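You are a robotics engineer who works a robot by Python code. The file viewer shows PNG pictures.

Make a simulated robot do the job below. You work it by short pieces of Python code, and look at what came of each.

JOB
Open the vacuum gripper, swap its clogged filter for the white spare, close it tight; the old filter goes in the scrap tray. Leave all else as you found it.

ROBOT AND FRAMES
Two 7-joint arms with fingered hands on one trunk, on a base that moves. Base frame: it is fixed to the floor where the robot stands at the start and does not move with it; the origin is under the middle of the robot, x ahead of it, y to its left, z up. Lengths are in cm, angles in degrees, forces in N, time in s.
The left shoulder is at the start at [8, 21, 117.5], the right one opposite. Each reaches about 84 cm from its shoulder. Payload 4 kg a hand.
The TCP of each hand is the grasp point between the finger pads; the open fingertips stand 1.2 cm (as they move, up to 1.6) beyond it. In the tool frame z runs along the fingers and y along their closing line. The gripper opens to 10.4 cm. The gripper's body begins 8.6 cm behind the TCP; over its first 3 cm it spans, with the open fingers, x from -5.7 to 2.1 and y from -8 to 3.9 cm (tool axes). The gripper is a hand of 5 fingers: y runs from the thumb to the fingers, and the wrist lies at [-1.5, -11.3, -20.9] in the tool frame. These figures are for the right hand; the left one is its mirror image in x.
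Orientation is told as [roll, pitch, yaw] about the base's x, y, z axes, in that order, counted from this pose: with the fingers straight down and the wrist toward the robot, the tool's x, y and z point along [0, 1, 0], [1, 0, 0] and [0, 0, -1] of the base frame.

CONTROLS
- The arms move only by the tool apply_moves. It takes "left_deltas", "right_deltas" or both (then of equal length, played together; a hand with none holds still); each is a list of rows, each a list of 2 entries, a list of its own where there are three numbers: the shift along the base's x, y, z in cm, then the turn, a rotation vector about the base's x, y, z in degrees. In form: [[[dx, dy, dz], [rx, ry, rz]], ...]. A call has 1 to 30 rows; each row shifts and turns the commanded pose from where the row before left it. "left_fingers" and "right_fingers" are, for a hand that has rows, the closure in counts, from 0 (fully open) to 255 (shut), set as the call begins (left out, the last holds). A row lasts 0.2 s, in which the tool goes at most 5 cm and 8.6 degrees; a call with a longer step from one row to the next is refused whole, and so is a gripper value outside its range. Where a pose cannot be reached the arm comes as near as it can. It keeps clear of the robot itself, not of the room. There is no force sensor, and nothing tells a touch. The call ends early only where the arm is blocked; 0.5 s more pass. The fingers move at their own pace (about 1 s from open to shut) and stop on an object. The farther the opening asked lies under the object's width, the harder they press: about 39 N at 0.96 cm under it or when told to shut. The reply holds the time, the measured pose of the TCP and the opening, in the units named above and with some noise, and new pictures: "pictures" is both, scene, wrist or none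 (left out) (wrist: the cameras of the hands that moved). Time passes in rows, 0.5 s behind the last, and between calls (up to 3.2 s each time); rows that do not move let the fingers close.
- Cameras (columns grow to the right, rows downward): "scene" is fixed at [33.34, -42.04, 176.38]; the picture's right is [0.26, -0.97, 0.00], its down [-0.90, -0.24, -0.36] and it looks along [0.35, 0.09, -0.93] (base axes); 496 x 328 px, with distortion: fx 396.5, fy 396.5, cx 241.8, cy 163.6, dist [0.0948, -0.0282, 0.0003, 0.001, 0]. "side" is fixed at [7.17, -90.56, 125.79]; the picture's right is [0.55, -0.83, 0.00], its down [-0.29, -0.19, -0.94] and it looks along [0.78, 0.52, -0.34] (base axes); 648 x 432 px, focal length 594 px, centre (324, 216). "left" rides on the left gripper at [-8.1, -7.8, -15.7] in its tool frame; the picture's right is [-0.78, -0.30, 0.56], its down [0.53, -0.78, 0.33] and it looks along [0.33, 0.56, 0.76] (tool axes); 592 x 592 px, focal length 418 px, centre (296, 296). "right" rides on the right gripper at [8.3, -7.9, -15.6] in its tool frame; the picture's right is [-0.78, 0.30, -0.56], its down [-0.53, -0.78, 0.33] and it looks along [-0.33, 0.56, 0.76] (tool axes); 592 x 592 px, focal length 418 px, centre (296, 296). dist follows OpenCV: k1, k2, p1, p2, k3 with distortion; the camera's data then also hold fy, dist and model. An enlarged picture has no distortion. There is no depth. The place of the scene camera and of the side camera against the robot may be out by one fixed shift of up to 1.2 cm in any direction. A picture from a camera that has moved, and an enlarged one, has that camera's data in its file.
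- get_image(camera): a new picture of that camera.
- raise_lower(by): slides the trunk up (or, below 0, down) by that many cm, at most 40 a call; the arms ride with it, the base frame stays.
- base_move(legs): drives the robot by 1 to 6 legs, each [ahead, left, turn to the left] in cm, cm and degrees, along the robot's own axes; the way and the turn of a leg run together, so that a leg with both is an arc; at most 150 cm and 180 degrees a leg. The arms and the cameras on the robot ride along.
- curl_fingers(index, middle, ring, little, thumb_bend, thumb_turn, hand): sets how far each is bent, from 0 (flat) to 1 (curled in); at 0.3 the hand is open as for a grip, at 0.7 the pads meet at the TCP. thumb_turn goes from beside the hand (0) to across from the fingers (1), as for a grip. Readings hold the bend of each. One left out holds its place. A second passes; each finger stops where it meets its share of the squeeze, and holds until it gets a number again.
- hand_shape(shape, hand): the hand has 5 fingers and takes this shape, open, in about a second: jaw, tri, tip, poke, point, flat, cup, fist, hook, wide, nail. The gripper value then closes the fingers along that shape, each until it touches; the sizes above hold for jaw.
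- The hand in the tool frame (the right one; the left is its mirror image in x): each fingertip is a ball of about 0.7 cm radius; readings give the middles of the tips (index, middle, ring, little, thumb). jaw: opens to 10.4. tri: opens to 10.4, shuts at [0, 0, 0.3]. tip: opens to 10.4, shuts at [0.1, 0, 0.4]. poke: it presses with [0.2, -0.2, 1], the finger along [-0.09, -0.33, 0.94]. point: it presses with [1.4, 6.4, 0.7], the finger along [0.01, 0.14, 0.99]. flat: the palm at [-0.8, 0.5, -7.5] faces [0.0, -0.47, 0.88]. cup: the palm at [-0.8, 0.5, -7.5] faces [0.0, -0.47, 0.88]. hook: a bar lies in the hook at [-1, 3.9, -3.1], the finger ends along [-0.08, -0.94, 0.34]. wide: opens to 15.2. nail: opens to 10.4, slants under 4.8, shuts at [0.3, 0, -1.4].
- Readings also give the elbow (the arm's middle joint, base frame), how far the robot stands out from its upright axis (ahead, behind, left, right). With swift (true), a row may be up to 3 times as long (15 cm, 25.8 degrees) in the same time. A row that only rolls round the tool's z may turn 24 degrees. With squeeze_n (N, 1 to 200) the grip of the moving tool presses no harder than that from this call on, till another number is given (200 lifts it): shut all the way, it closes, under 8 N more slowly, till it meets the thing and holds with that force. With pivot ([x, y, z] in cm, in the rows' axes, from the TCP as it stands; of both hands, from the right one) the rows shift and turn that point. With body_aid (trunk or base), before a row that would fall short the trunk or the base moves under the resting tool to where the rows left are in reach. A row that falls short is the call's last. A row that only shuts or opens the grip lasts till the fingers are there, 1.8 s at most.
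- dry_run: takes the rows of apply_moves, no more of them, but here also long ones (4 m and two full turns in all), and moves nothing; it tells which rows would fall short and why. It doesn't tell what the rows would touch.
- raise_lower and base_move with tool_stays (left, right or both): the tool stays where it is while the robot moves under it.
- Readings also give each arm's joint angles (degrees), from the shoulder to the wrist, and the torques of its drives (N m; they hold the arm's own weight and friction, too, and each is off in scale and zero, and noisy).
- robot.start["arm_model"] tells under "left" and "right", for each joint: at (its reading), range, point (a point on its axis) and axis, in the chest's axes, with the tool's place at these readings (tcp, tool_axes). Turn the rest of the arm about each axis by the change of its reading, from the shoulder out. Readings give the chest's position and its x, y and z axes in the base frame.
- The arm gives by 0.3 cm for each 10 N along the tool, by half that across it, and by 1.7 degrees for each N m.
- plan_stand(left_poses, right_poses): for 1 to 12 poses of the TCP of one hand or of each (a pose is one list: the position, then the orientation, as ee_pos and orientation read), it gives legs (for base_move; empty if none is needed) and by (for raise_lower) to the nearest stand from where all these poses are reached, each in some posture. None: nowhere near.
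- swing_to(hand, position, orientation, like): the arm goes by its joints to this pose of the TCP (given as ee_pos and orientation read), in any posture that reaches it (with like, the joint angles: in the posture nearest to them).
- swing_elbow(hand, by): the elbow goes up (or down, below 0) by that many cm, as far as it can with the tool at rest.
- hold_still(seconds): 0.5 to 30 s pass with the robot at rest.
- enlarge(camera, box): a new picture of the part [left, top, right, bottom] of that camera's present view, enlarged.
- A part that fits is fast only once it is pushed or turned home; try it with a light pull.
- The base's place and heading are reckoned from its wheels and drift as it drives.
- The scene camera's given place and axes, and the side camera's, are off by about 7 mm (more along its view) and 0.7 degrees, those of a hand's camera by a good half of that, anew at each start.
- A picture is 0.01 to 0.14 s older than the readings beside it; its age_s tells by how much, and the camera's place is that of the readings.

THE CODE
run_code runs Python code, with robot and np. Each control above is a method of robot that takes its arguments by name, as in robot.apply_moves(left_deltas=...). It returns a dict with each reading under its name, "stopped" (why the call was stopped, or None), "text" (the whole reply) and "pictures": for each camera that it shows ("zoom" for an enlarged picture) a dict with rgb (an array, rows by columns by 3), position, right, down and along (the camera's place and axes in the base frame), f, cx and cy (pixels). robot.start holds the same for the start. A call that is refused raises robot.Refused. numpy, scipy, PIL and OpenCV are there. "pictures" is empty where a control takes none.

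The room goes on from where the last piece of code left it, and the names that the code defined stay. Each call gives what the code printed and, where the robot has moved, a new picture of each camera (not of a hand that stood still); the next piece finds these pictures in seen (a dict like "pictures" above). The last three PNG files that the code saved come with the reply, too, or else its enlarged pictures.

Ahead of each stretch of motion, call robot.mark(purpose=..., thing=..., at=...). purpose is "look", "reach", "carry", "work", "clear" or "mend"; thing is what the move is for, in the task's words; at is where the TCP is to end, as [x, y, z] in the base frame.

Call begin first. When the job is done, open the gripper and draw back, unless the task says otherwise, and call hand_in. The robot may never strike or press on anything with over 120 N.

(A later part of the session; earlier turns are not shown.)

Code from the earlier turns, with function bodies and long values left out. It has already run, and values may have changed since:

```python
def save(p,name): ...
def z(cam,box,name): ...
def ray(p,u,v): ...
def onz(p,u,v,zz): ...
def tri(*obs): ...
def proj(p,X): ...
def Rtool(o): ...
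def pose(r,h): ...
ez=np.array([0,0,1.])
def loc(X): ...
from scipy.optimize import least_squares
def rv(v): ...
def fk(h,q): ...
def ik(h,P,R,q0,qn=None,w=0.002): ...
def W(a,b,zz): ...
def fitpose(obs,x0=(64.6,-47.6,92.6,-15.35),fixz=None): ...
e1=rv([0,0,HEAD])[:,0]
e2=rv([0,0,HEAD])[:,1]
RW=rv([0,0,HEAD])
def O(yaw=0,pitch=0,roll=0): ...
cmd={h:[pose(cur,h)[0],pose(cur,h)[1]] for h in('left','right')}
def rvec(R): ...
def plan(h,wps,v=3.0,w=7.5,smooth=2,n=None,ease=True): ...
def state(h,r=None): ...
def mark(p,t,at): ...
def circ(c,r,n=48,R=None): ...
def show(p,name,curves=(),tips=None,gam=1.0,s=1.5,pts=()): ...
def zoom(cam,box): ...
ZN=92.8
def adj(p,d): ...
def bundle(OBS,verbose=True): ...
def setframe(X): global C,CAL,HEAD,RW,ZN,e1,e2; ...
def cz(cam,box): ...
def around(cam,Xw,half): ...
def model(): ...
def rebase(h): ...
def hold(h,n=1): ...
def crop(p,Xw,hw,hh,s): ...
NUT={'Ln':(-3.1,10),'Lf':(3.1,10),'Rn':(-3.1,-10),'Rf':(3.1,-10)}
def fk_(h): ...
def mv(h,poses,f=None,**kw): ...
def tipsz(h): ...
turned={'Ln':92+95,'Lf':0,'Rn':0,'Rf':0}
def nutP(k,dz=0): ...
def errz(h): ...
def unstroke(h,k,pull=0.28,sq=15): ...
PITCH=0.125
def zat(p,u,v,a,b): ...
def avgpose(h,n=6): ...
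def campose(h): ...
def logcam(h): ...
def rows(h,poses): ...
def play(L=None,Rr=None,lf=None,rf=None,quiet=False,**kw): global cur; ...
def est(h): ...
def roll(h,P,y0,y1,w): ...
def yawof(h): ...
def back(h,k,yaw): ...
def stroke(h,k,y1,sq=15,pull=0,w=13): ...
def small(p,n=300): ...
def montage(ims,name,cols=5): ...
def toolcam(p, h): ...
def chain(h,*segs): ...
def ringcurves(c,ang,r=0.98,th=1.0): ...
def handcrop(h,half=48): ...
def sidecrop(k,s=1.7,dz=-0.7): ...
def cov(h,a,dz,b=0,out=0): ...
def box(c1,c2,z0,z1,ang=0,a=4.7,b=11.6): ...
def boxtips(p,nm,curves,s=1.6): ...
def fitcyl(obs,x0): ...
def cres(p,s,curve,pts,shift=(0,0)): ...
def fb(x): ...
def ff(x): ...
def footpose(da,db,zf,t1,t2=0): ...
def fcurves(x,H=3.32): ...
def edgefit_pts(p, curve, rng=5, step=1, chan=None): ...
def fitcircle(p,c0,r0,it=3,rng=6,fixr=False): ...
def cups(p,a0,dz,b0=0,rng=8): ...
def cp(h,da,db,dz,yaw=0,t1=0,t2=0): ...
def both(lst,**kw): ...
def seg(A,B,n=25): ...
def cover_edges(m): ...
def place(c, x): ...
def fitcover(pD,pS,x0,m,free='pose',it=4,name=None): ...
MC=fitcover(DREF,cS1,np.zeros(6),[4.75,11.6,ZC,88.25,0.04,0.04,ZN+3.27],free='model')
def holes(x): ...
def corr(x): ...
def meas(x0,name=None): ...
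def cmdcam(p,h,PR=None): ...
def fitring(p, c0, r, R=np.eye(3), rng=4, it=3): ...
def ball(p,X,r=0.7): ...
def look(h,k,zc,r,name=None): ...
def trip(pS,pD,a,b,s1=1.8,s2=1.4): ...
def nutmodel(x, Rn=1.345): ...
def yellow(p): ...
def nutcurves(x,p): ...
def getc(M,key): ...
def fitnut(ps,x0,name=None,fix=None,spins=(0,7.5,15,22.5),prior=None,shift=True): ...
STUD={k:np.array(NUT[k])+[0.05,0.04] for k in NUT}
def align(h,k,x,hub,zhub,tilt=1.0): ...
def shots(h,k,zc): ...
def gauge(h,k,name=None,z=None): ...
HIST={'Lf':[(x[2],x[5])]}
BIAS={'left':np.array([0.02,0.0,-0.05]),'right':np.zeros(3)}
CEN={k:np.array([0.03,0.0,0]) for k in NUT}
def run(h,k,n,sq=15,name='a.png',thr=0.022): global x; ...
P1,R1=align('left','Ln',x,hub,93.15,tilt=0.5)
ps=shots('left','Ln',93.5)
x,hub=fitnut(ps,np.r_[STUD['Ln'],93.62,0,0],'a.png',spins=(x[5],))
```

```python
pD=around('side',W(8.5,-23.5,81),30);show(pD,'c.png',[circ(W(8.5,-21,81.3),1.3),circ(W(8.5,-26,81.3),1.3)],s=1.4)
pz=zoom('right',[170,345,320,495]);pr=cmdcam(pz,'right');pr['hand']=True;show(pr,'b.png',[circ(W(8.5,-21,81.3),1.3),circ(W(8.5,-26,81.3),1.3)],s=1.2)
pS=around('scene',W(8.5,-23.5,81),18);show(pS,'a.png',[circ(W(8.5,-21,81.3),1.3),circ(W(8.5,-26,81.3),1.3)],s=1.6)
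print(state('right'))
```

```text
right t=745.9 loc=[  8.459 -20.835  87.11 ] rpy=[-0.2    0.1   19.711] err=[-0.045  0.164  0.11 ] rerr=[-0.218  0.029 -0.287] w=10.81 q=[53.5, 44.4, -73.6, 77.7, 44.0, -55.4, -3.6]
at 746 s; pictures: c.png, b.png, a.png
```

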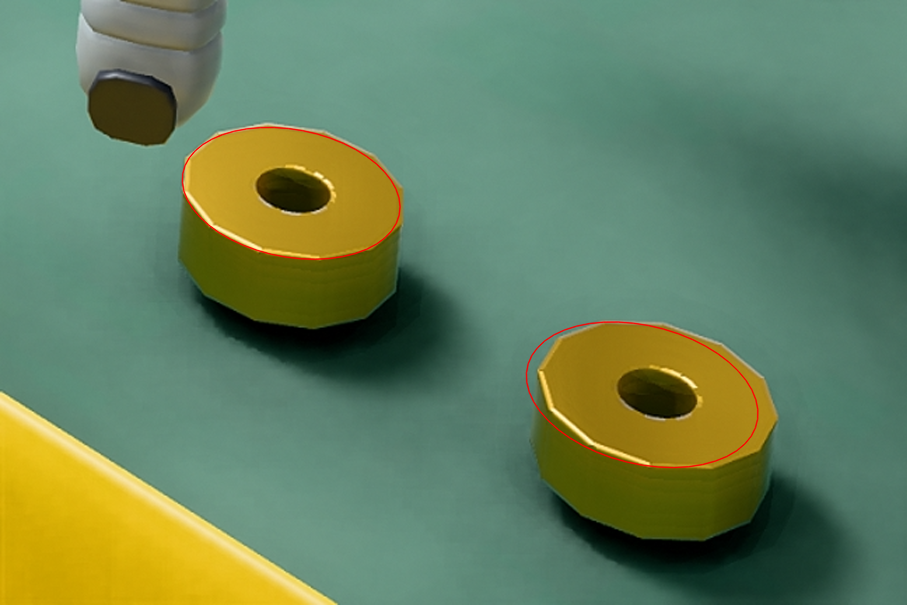

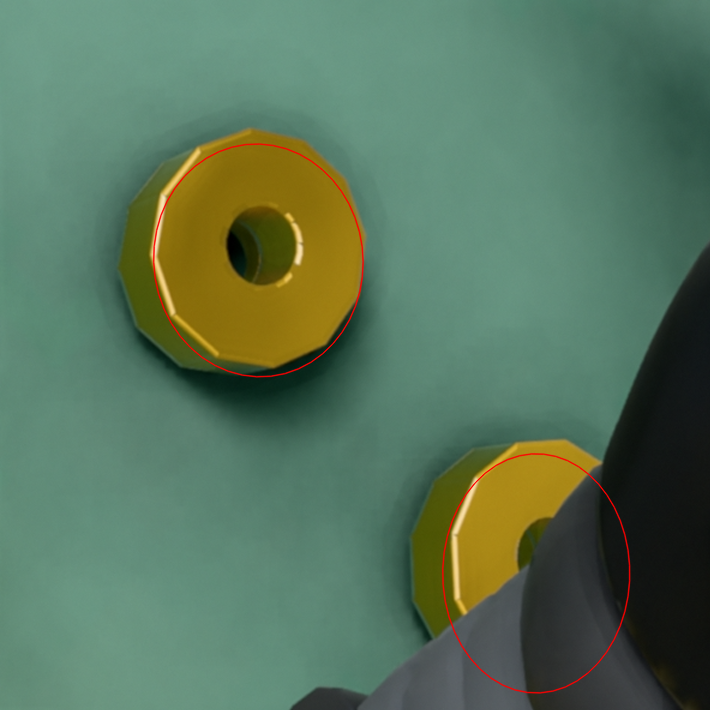

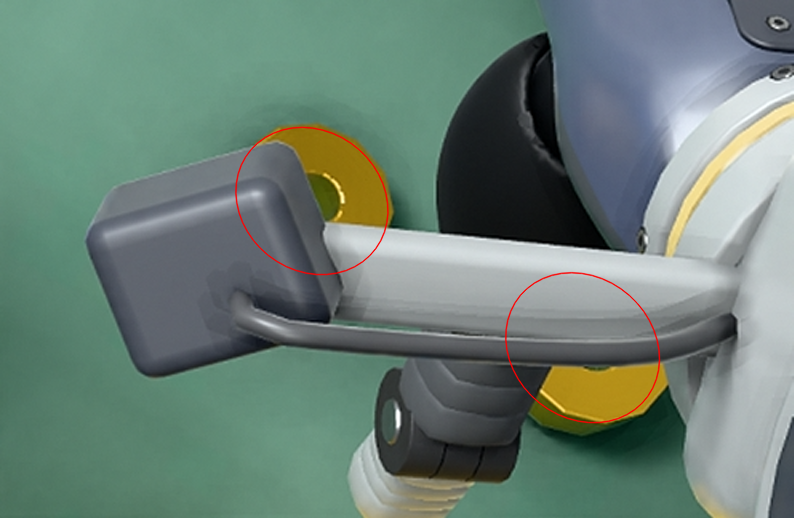

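```python
xa,hh=fitnut([pS,pD],np.r_[8.55,-21.03,81.3,0,0],None,shift=False,prior=(np.r_[0,0,81.3,0,0],np.array([0,0,0,5,5])))
xb,hh=fitnut([pS,pD],np.r_[8.62,-26.12,81.3,0,0],None,shift=False,prior=(np.r_[0,0,81.3,0,0],np.array([0,0,0,5,5])))
xh,hh=fitnut([pr],np.r_[8.6,-21.1,xa[2],0,0],None,shift=False,prior=(np.r_[0,0,xa[2],0,0],np.array([0,0,1000,5,5])))
P,R=cmd['left'];mark('clear','nut',W(-9,29,100))
mv('left',hold('left')+[(P+z*ez,R) for z in (0.6,1.8)],166,quiet=True)
mv('left',plan('left',[(P+4.2*ez,R),(W(-6,20,99.5),O(-12)),(W(-9,29,100),O(0))],v=3.0))
x=gauge('left','Ln','a.png',z=93.15)
cur=robot.hand_shape(shape='tri',hand='right')
R=O(20);tg=W(xh[0],xh[1],xa[2]-0.08)
mark('reach','nut',tg)
mv('right',[(tg+z*ez,R) for z in (5.0,3.9,2.6,1.4,0.5,0.0)],166);print(tipsz('right'))
pz=handcrop('right',60);pr=cmdcam(pz,'right')
xx,hh=fitnut([pr],np.r_[loc(tg)[:2],xa[2],0,0],'b.png',shift=False,prior=(np.r_[0,0,xa[2],0,0],np.array([0,0,1000,5,5])));print(loc(tg))
```

```text
nut [  8.543 -21.006  81.298  -0.473   0.041  -9.528   0.      0.   ] inl 126 173 hub [  8.542 -21.018  79.898]
nut [  8.604 -26.14   81.314  -0.545   0.239  30.423   0.      0.   ] inl 126 158 hub [  8.598 -26.153  79.915]
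nut [  8.599 -20.906  81.298  -0.082   0.124  21.325   0.      0.   ] inl 86 105 hub [  8.596 -20.908  79.898]
left t=750.2 loc=[-8.97  28.964 99.92 ] rpy=[-0.4    0.1    0.211] err=[ 0.026 -0.033 -0.08 ] rerr=[-0.402  0.095  0.213] w=3.66 q=[-48.7, 32.6, 79.2, 127.3, -10.0, -101.9, -43.0]
nut [-3.042 10.037 93.17   0.236 -0.634 -5.668  0.     0.   ] inl 158 239 hub [-3.027 10.043 91.77 ]
right t=752.8 loc=[  8.607 -20.805  81.23 ] rpy=[-0.3    0.2   19.811] err=[0.002 0.104 0.01 ] rerr=[-0.347  0.089 -0.186] w=3.77 q=[51.9, 40.8, -75.2, 69.1, 43.9, -46.6, -7.7]
[ 0.79  2.49  0.39 -0.92  2.41  0.47  0.08 -2.76  0.31]
nut [  8.602 -20.913  81.298   0.07   -1.21   20.819   0.      0.   ] inl 64 96 hub [  8.631 -20.911  79.898]
[  8.599 -20.906  81.218]
at 753 s; pictures: scene, right, left, side, a.png, t.png, b.png
```

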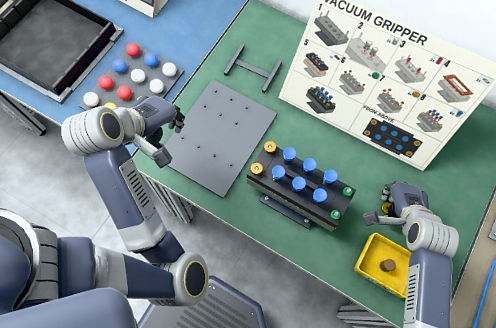

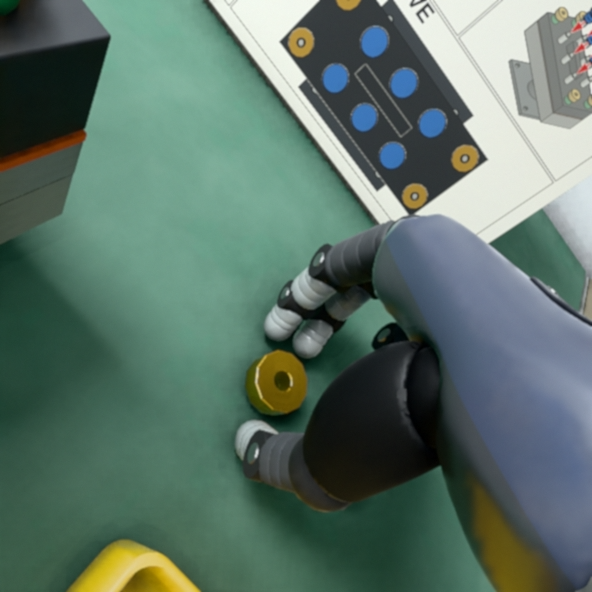

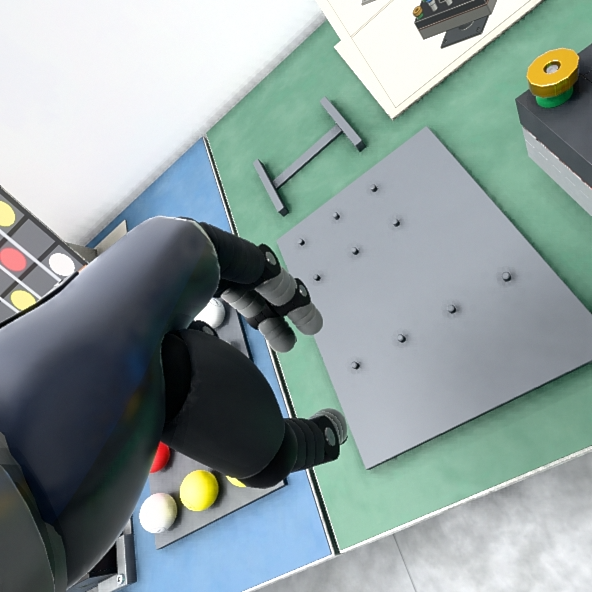

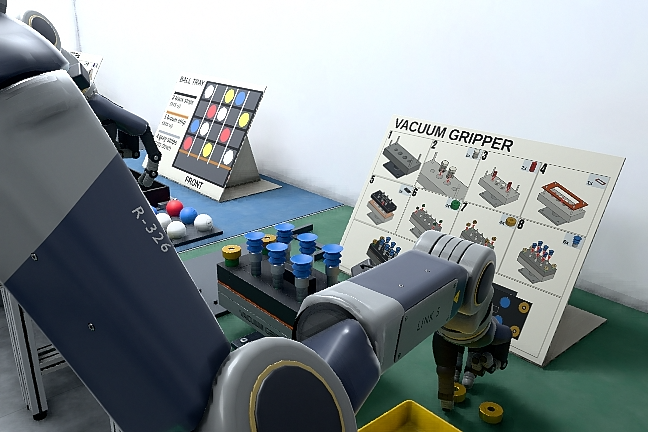

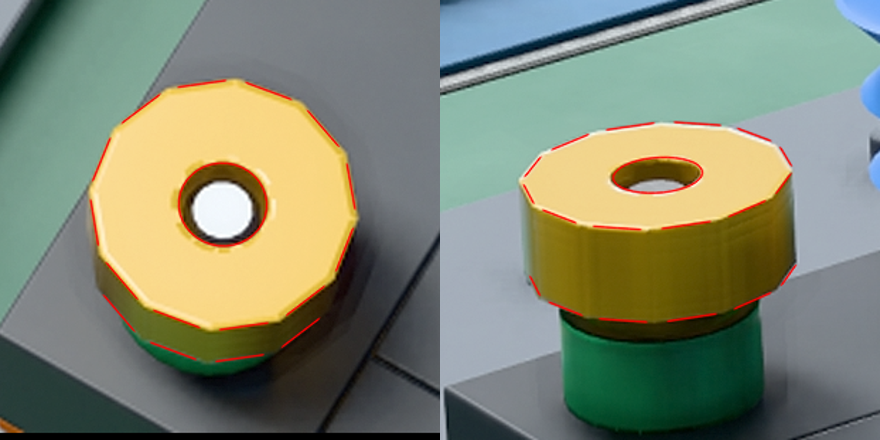

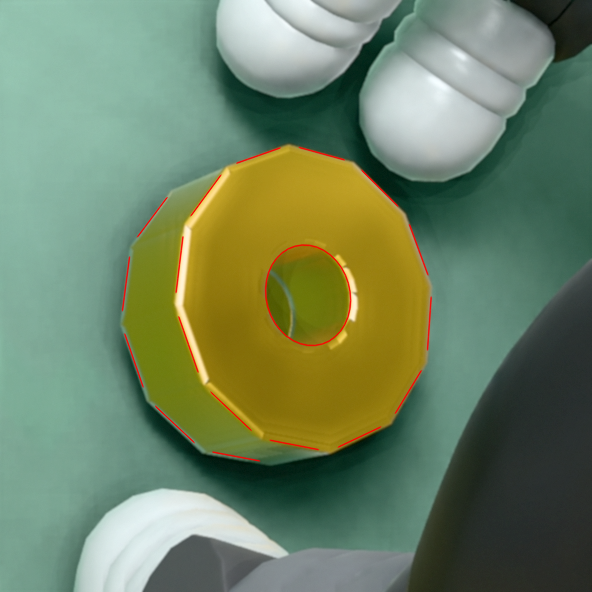

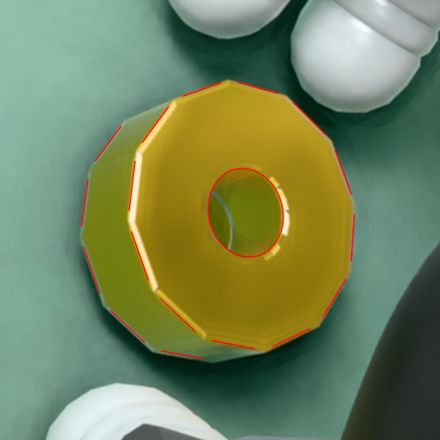

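```python
STUD['Rf']=np.array([3.125,-9.995]);STUD['Rn']=np.array([-3.075,-9.985])
mv('right',hold('right',3),255,squeeze_n=15,quiet=True)
P,R=cmd['right']
k='Rf';R1=O(44);tg=W(*STUD[k],94.8)-R1@np.array([0.0,0.12,0])
mark('carry','nut',tg)
ps=plan('right',[(P+5*ez,R),(W(6.5,-17,95.5),O(35)),(tg+1.8*ez,R1),(tg,R1)],v=2.6)
print(np.array([loc(p) for p,_ in ps]))
mv('right',ps);print(tipsz('right'))
ps=shots('right',k,94.5)
a,b=STUD[k];cs=[circ(W(a,b,94.85),1.31),circ(W(a,b,94.85),0.44),circ(W(a,b,91.8),0.98),circ(W(a,b,93.0),0.29)]
show(ps[0],'b.png',cs,s=1.8);show(ps[1],'c.png',cs,s=1.2,gam=0.6);show(ps[2],'a.png',cs,s=1.2,gam=0.8)
```

```text
[[  8.604 -20.909  82.356]
 [  8.572 -20.848  84.496]
 [  8.315 -20.371  86.953]
 [  7.891 -19.584  89.312]
 [  7.385 -18.644  91.598]
 [  6.731 -17.402  93.687]
 [  5.846 -15.678  95.274]
 [  4.777 -13.554  96.048]
 [  3.654 -11.309  96.274]
 [  3.039 -10.078  95.557]
 [  3.039 -10.078  94.8  ]]
right t=757.2 loc=[ 2.902 -9.93  95.05 ] rpy=[ 0.     0.1   44.011] err=[-0.135  0.15   0.25 ] rerr=[-0.067  0.076  0.013] w=1.72 q=[49.1, 50.5, -75.3, 93.3, 56.1, -66.8, -9.9]
[ 0.9   1.5   0.38 -1.    1.66  0.37 -0.05 -1.55  0.31]
at 757 s; pictures: scene, right, side, b.png, c.png, a.png
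```

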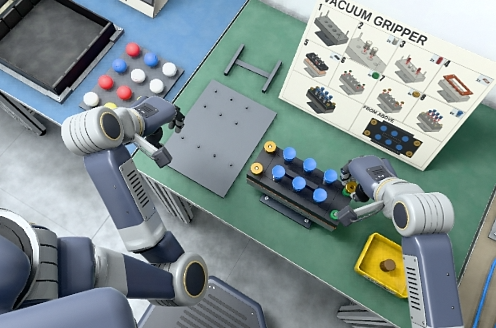

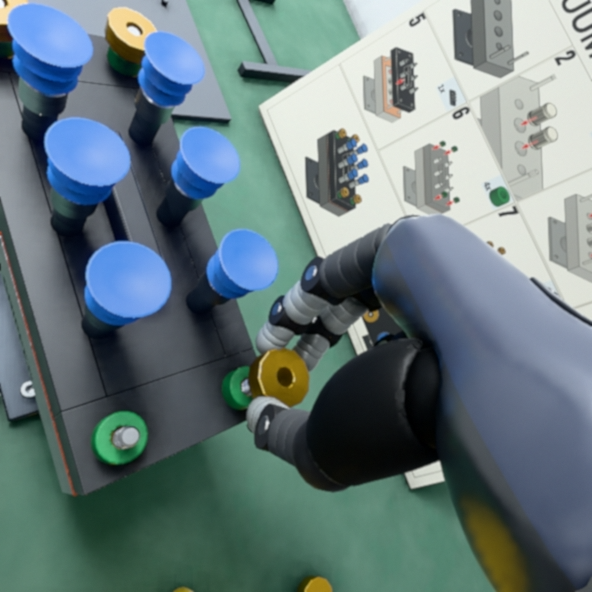

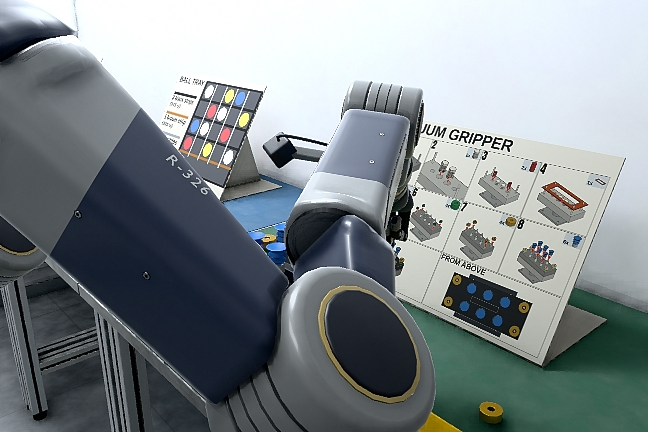

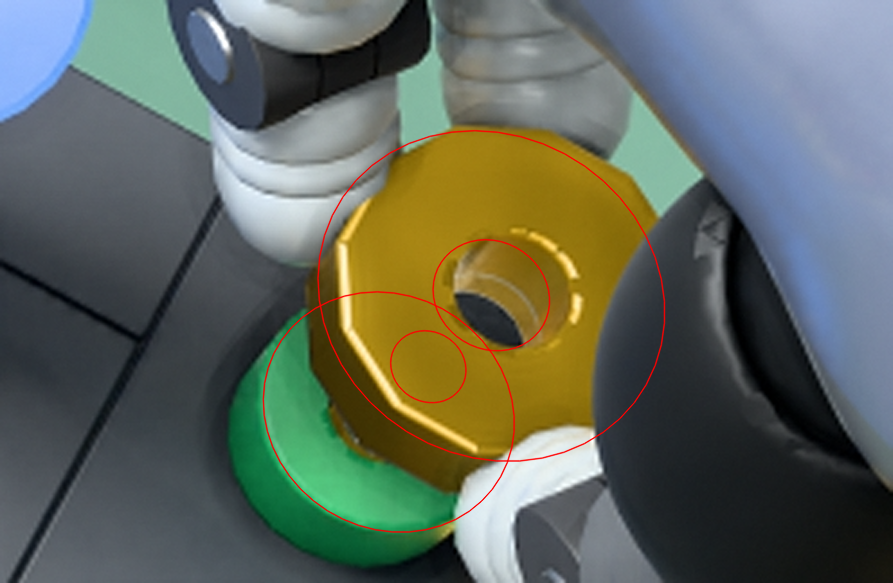

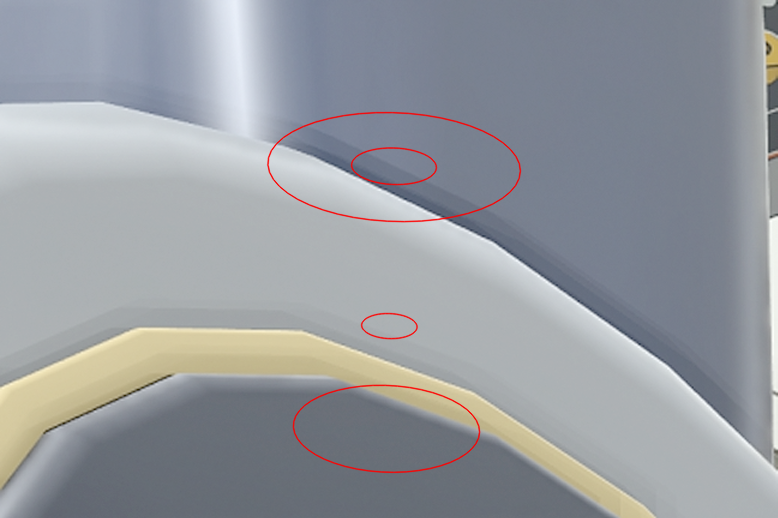

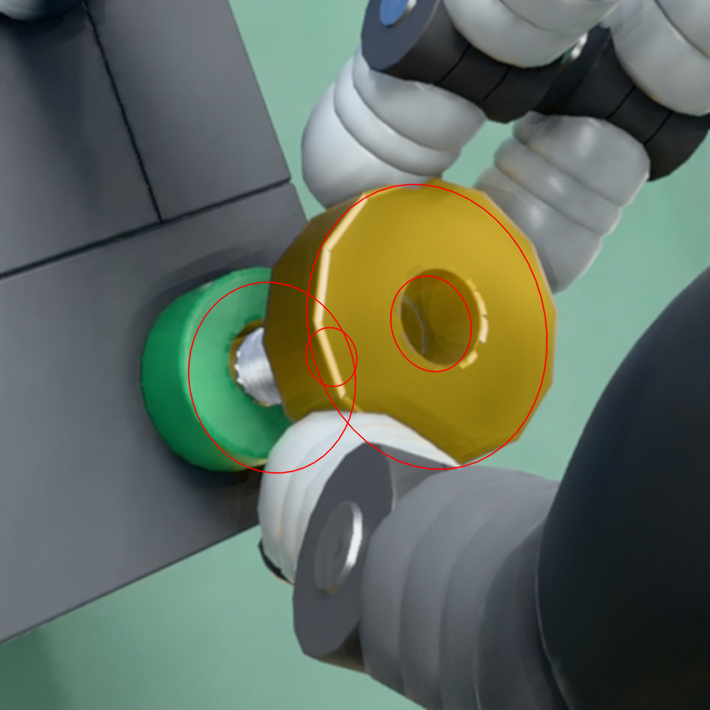

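```python
print(MC)
pSS=cz('scene',[270,140,370,226])
CUP={}
for a in (-2.5,2.5):
    for b in (-5,0):
        xx,m=fitcircle(pSS,W(a,b,96.5),1.4,rng=5);CUP[a,b]=xx;print(a,b,xx,m)
show(pSS,'a.png',[circ(W(x_[0],x_[1],96.5),x_[2]) for x_ in CUP.values()],s=2)
```

```text
[ 4.793 11.552 90.745 88.178  0.072  0.044 96.463]
-2.5 -5 [-2.426 -4.902  1.4  ] 0.08051686699390385
-2.5 0 [-2.4    0.11   1.404] 0.09504724208788826
2.5 -5 [ 2.576 -4.916  1.395] 0.22710460577616576
2.5 0 [2.604 0.088 1.401] 0.13779982068136404
at 757 s; pictures: a.png
```

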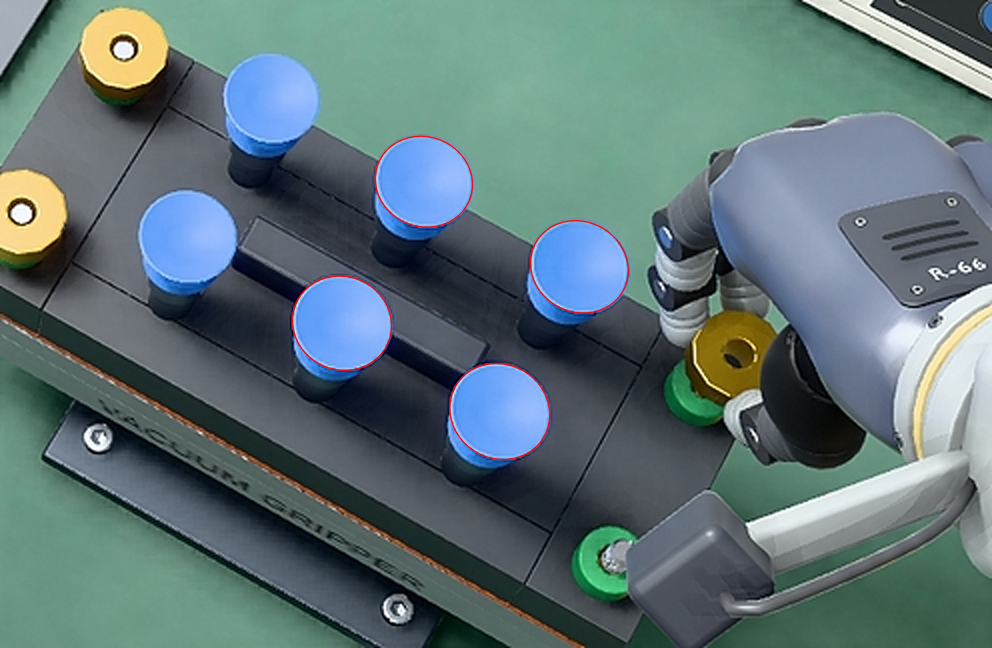

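```python
CUPS=[(a+0.088,b+0.08) for a in (-2.5,2.5) for b in (-5,0,5)]
def movecam(p,y):
    q=dict(p);dR=RW@rv(y[3:6])@RW.T;c=cmd['right'][0]
    q['position']=c+dR@(p['position']-c)+RW@y[:3]
    for k in ('right','down','along'): q[k]=dR@p[k]
    return q
def pnp(h,extra=(),name=None):
    p=cmdcam(robot.get_image(camera=h)['pictures'][h],h)
    cv=[circ(W(a,b,96.46),1.4,n=49) for a,b in CUPS]+list(extra)
    y=np.zeros(6)
    for rng in (7,4,2.5,2.5):
        q_=movecam(p,y);data=[(c,)+edgefit_pts(q_,c,rng)[:3] for c in cv];p['_f']=q_['_f']
        f=lambda y:np.concatenate([((proj(movecam(p,y),c)-q)*n).sum(1)[ok] for c,q,n,ok in data]+[y[3:]*2])
        s=least_squares(f,y,loss='cauchy',f_scale=0.4);y=s.x
    print('pnp',y,np.median(np.abs(s.fun)).round(2))
    if name: show(movecam(p,y),name,cv,s=1.8)
    return y
SPC=lambda k:[circ(W(*STUD[k],91.78),0.98,n=37)]
y=pnp('right',SPC('Rn')+SPC('Rf')+[circ(W(*STUD['Rn'],92.98),0.29,n=19)],'b.png')
ph=movecam(ps[2],y);ph['hand']=False
X,e=tri((ps[0],515/1.8,291/1.8),(ph,440/1.2,318/1.2));print(loc(X),e)
x,hub=fitnut([ps[0],ph],np.r_[loc(X),0,0],'a.png',shift=False)
```

```text
pnp [-0.037 -0.108  0.172 -0.07   0.471  0.233] 0.42
[  3.115 -10.101  95.155] [0.01, 0.01]
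nut [  3.087 -10.075  95.207  -0.932   0.077  12.515   0.      0.   ] inl 136 184 hub [  3.086 -10.097  93.807]
at 757 s; pictures: b.png, t.png, a.png
```

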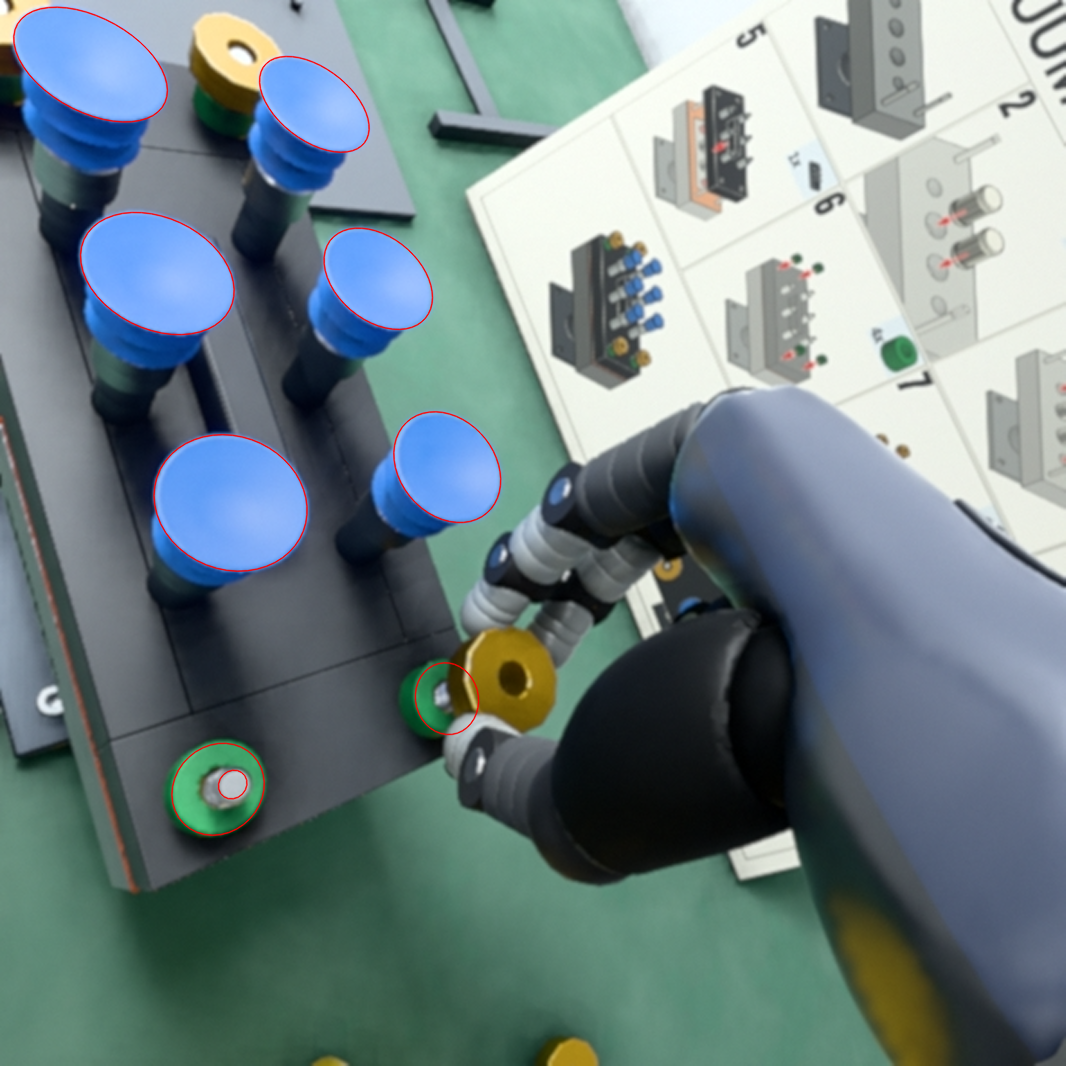

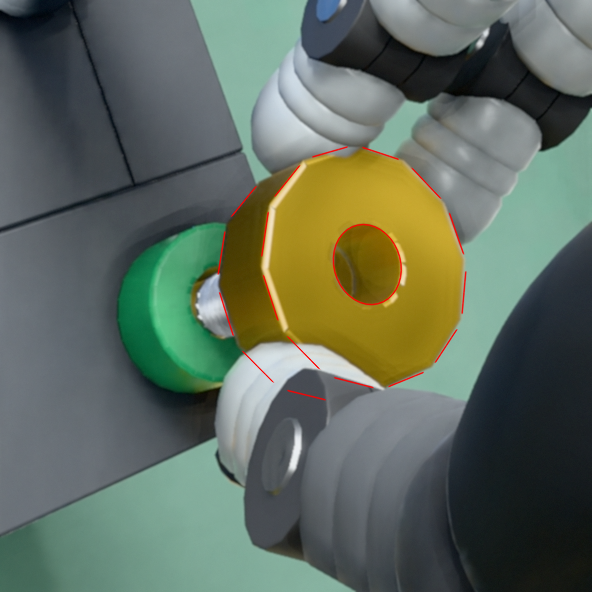

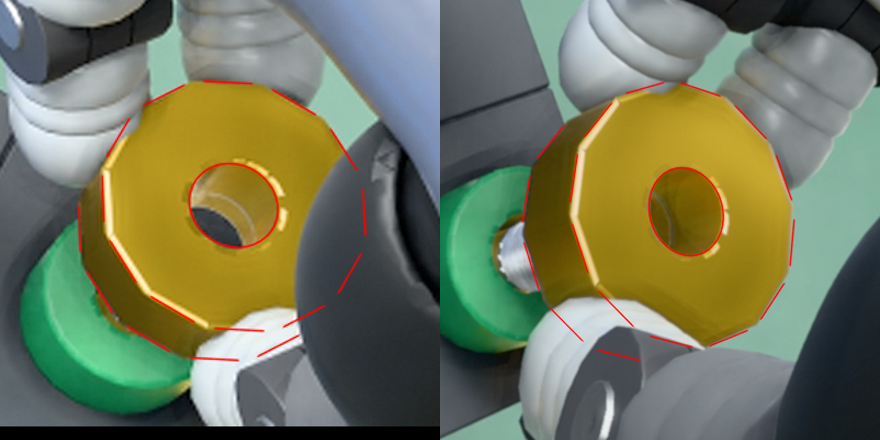

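```python
hub=np.array([3.12,-10.10,93.73]);x[3:5]=0
P1,R1=align('right','Rf',x,hub,93.12,tilt=0)
mv('right',plan('right',[(P1,R1)],n=2))
def rfit(k,z,name='a.png',spins=(0,7.5,15,22.5),pn=None,zw=0):
    ps=shots('right',k,z);o='Rn' if k=='Rf' else 'Rf'
    y=pnp('right',EXTRA(k),pn);ph=movecam(ps[2],y);ph['hand']=False
    return fitnut([ps[0],ph],np.r_[STUD[k],z,0,0],name,shift=False,spins=spins,prior=(np.r_[STUD[k],z,0,0],np.array([0,0,zw,0,0])))
EXTRA=lambda k:SPC('Rn')+[circ(W(*STUD['Rn'],92.98),0.29,n=19)]
x,hub=rfit('Rf',94.52,spins=(x[5],))
```

```text
right t=757.9 loc=[ 3.123 -9.941 94.41 ] rpy=[ 0.1   -0.1   43.911] err=[0.084 0.034 0.22 ] rerr=[ 0.143  0.002 -0.087] w=1.71 q=[49.0, 49.8, -75.7, 92.4, 55.6, -65.9, -10.4]
pnp [ 0.087 -0.146  0.062  0.068  0.46   0.148] 0.43
nut [  3.258 -10.015  94.425  -0.877   0.271  13.747   0.      0.   ] inl 133 194 hub [  3.251 -10.036  93.025]
at 758 s; pictures: scene, right, side, t.png, a.png
```

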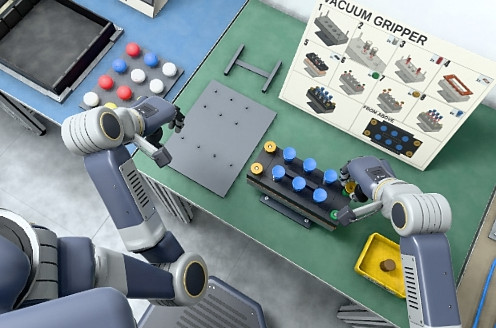

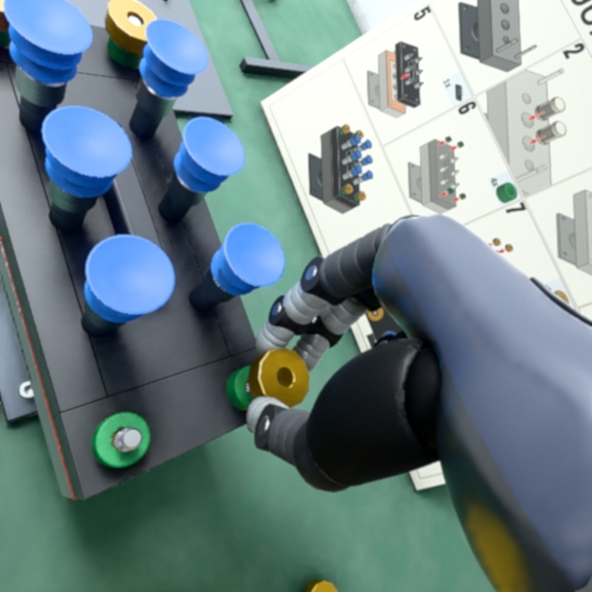

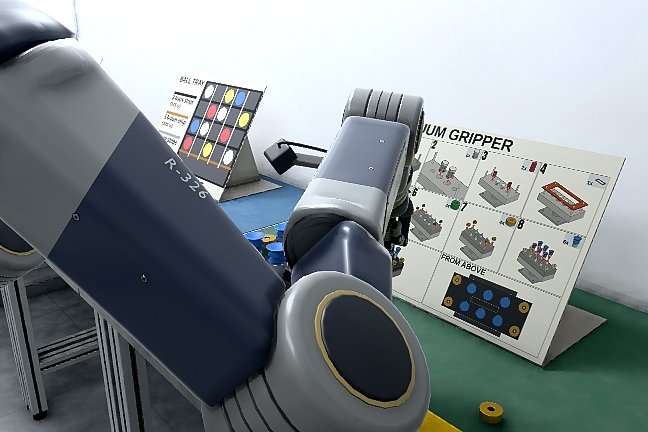

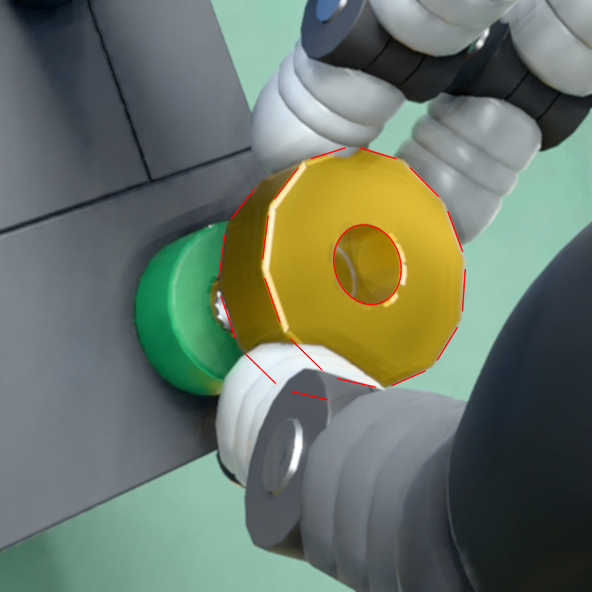

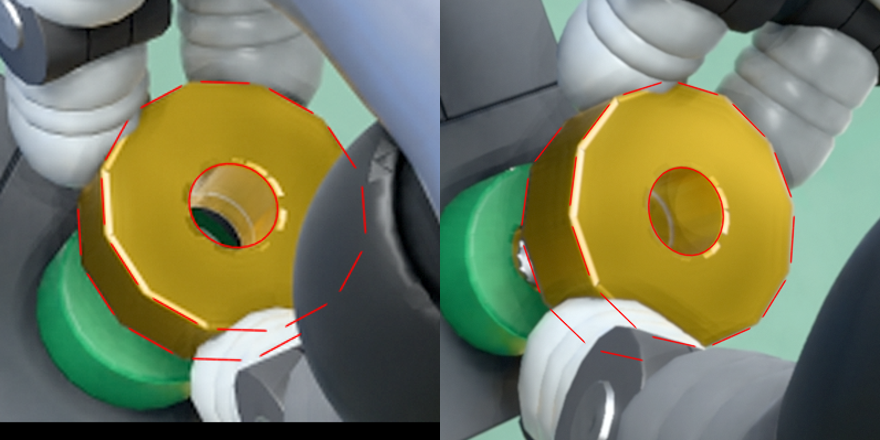

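```python
P,R=cmd['right'];P1=P-0.12*e1+0.04*e2
mark('work','nut',P1-0.85*ez)
mv('right',[(P1-z*ez,R) for z in (0,0.1,0.35,0.65,0.88)]);print(tipsz('right'))
x,hub=rfit('Rf',93.62,spins=(x[5],))
```

```text
right t=759.2 loc=[ 2.864 -9.867 93.52 ] rpy=[ 0.1    0.    43.911] err=[-0.05   0.069  0.21 ] rerr=[ 0.074  0.074 -0.087] w=1.69 q=[49.3, 48.7, -76.3, 92.1, 54.9, -65.1, -11.0]
[ 0.91  1.51  0.4  -1.    1.66  0.37 -0.16 -1.71  0.27]
pnp [ 0.072 -0.119  0.169  0.01   0.407  0.215] 0.35
nut [ 3.121 -9.998 93.657  0.037 -0.399 13.622  0.     0.   ] inl 127 193 hub [ 3.13  -9.997 92.257]
at 759 s; pictures: scene, right, side, t.png, a.png
```

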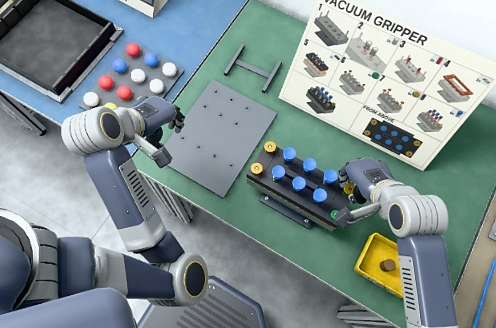

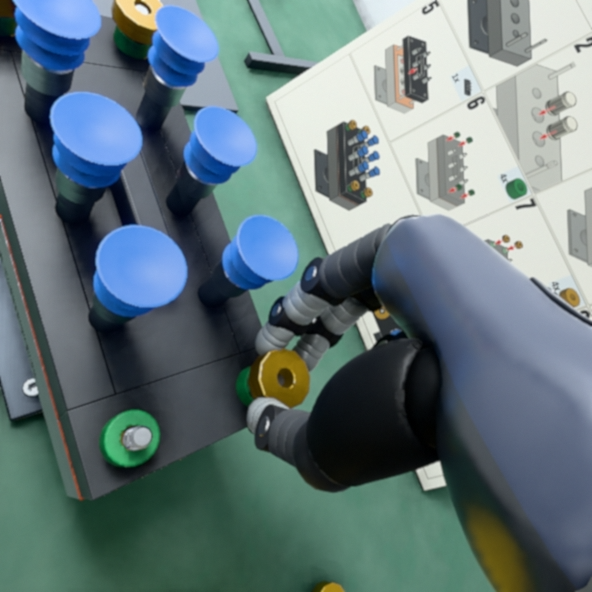

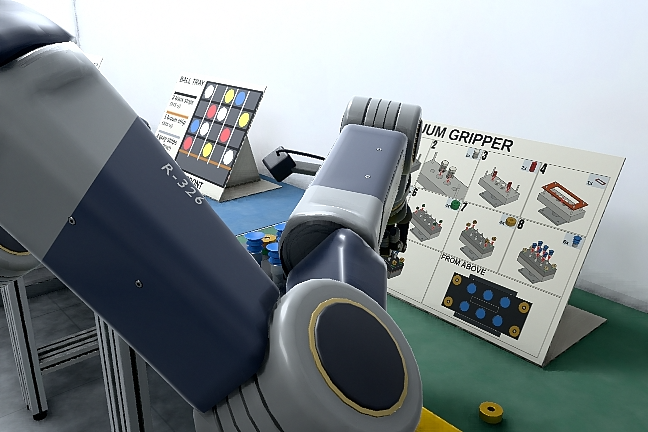

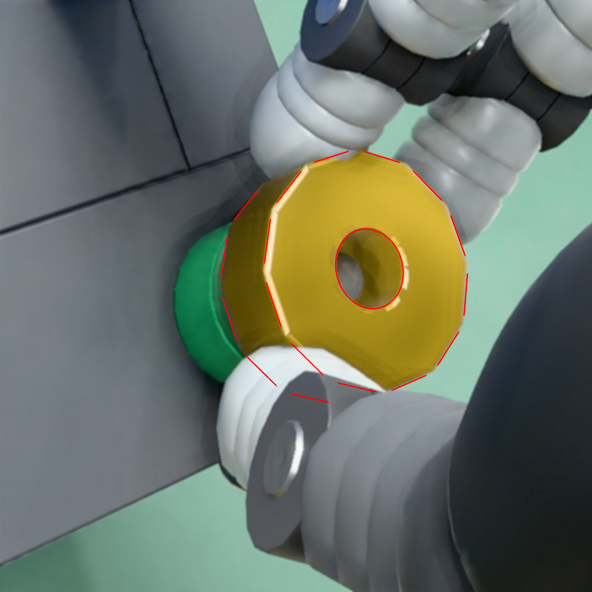

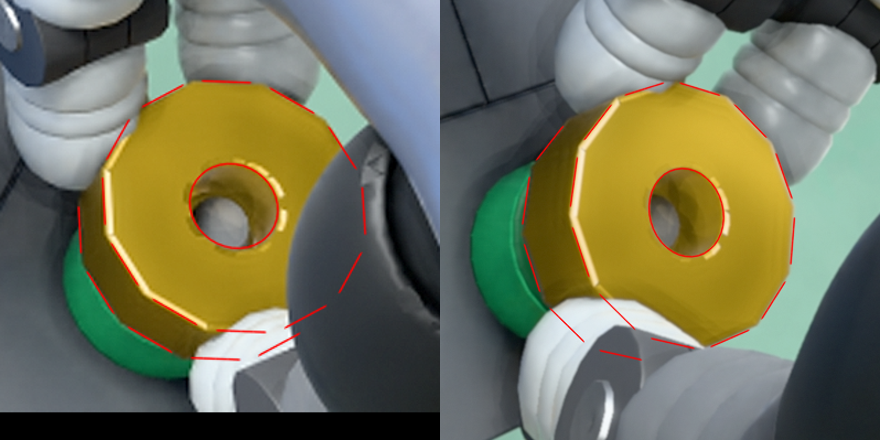

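```python
turned['Rf']=(93.63-ZN)/PITCH*360;HIST['Rf']=[(93.63,x[5])]
P,R=cmd['right'];mv('right',[(P+0.08*e1-0.03*e2,O(38))]+roll('right',P+0.08*e1-0.03*e2,38,-47,13));turned['Rf']-=91
pS,pD=look('right','Rf',93.6,1.3);a,b=STUD['Rf'];cs=[circ(W(a,b,93.6),1.31),circ(W(a,b,93.6),0.44)]
show(pS,'b.png',cs,s=1.2);show(pD,'c.png',cs,s=1.2,gam=0.6)
```

```text
right t=761.4 loc=[ 3.01 -9.91 93.51] rpy=[  0.1    -0.2   -47.589] err=[0.016 0.056 0.2  ] rerr=[-0.075 -0.211 -0.587] w=1.76 q=[16.5, 42.1, -62.0, 87.8, -0.9, -108.3, 86.6]
at 761 s; pictures: scene, right, side, b.png, c.png
```

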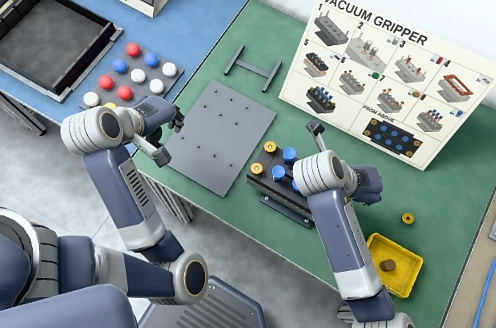

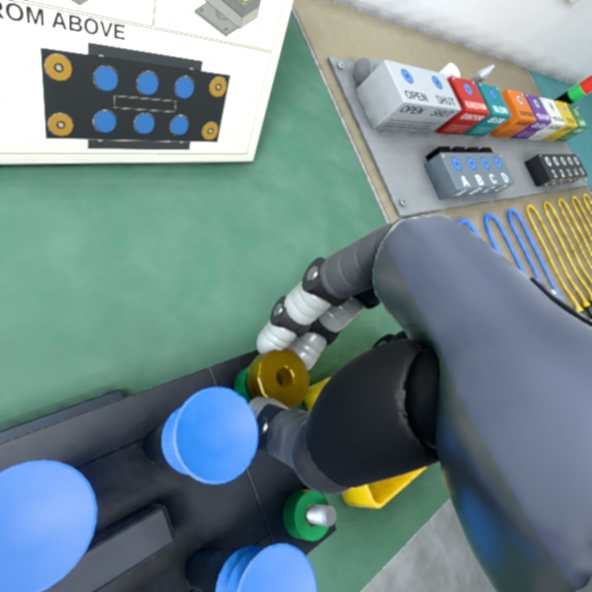

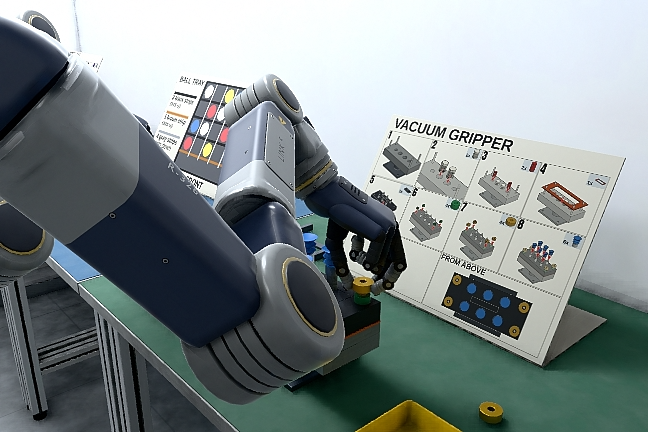

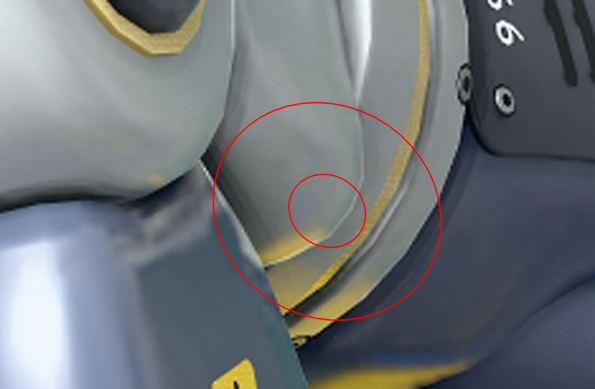

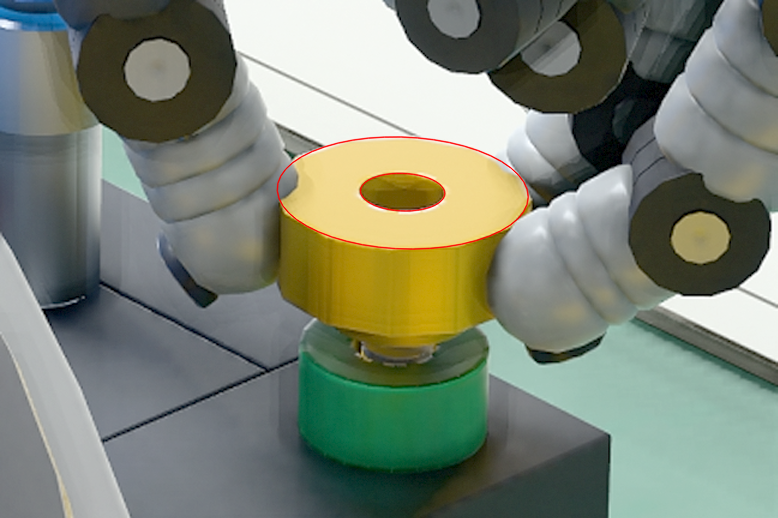

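```python
gauge2=gauge
def gauge(h,k,name=None,z=None):
    if h=='left': return gauge2(h,k,name,z)
    z=z or ZN+turned[k]/360*PITCH
    pD=around('side',W(*NUT[k],z-0.8),22)
    x,hub=fitnut([pD],np.r_[STUD[k],z,0,0],name,shift=False,prior=(np.r_[STUD[k],z,0,0],np.array([1000,1000,0,30,30])))
    return x
x=gauge('right','Rf','a.png');HIST['Rf'].append((x[2],x[5]));turned['Rf']=(x[2]-ZN)/PITCH*360
BIAS['right']=np.array([0.0,0.05,0.15]);CEN['Rf']=np.array([0.0,0,0]);CEN['Rn']=np.array([0.0,0,0])
mark('work','nut',nutP('Rf'))
run('right','Rf',6,sq=15,thr=0.018)
```

```text
nut [ 3.124 -9.994 93.596 -0.003  0.002 11.212  0.     0.   ] inl 86 119 hub [ 3.124 -9.994 92.196]
Rf 917 t 768.2 err [0.04  0.156 0.08 ] w 1.62 [ 0.95  1.34  0.47 -0.93  1.55  0.37 -0.01 -1.8   0.29]
nut [ 3.124 -9.994 93.566 -0.002  0.002  7.748  0.     0.   ] inl 90 125 hub [ 3.124 -9.994 92.166]
   dz -0.031 tq [-0.7, -0.25, -0.11] yawerr 0.01 e0 [0.055 0.14  0.07 ]
Rf 829 t 773.9 err [-0.006  0.133 -0.08 ] w 1.73 [ 0.9   1.45  0.41 -0.88  1.48  0.4  -0.02 -1.83  0.29]
nut [ 3.124 -9.994 93.534 -0.003  0.001  7.914  0.     0.   ] inl 87 123 hub [ 3.124 -9.994 92.134]
   dz -0.032 tq [-0.81, -0.87, -0.11] yawerr -0.39 e0 [0.044 0.105 0.03 ]
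Rf 737 t 780.6 err [ 0.082  0.116 -0.02 ] w 1.81 [ 0.89  1.54  0.38 -0.88  1.44  0.36 -0.06 -1.97  0.33]
nut [ 3.125 -9.986 93.499  0.005  0.     5.524  0.     0.   ] inl 89 123 hub [ 3.125 -9.986 92.099]
   dz -0.035 tq [-1.29, -0.24, -0.06] yawerr 0.01 e0 [0.097 0.099 0.02 ]
Rf 638 t 787.5 err [0.018 0.275 0.1  ] w 1.88 [ 0.82  1.57  0.45 -0.93  1.67  0.41  0.   -1.74  0.3 ]
nut [ 3.124 -9.994 93.471  0.001  0.     2.974  0.     0.   ] inl 89 118 hub [ 3.124 -9.994 92.071]
   dz -0.029 tq [-1.23, -0.67, -0.06] yawerr -0.29 e0 [-0.021  0.077 -0.03 ]
Rf 555 t 793.2 err [0.061 0.307 0.03 ] w 1.82 [ 0.89  1.54  0.36 -0.9   1.61  0.4   0.05 -1.69  0.39]
nut [ 3.124 -9.994 93.44   0.003 -0.002  6.438  0.     0.   ] inl 90 120 hub [ 3.124 -9.994 92.04 ]
   dz -0.031 tq [-1.28, -0.66, -0.05] yawerr -0.09 e0 [-0.003  0.01   0.07 ]
Rf 467 t 800.0 err [-0.031 -0.04  -0.01 ] w 1.77 [ 0.99  1.62  0.32 -0.83  1.39  0.41  0.02 -1.81  0.3 ]
nut [ 3.125 -9.995 93.406  0.001 -0.002 26.055  0.     0.   ] inl 83 110 hub [ 3.125 -9.995 92.006]
   dz -0.034 tq [-1.51, 0.37, 0.06] yawerr 0.01 e0 [ 0.012 -0.007  0.02 ]
at 800 s; pictures: scene, side, t.png, a.png
```

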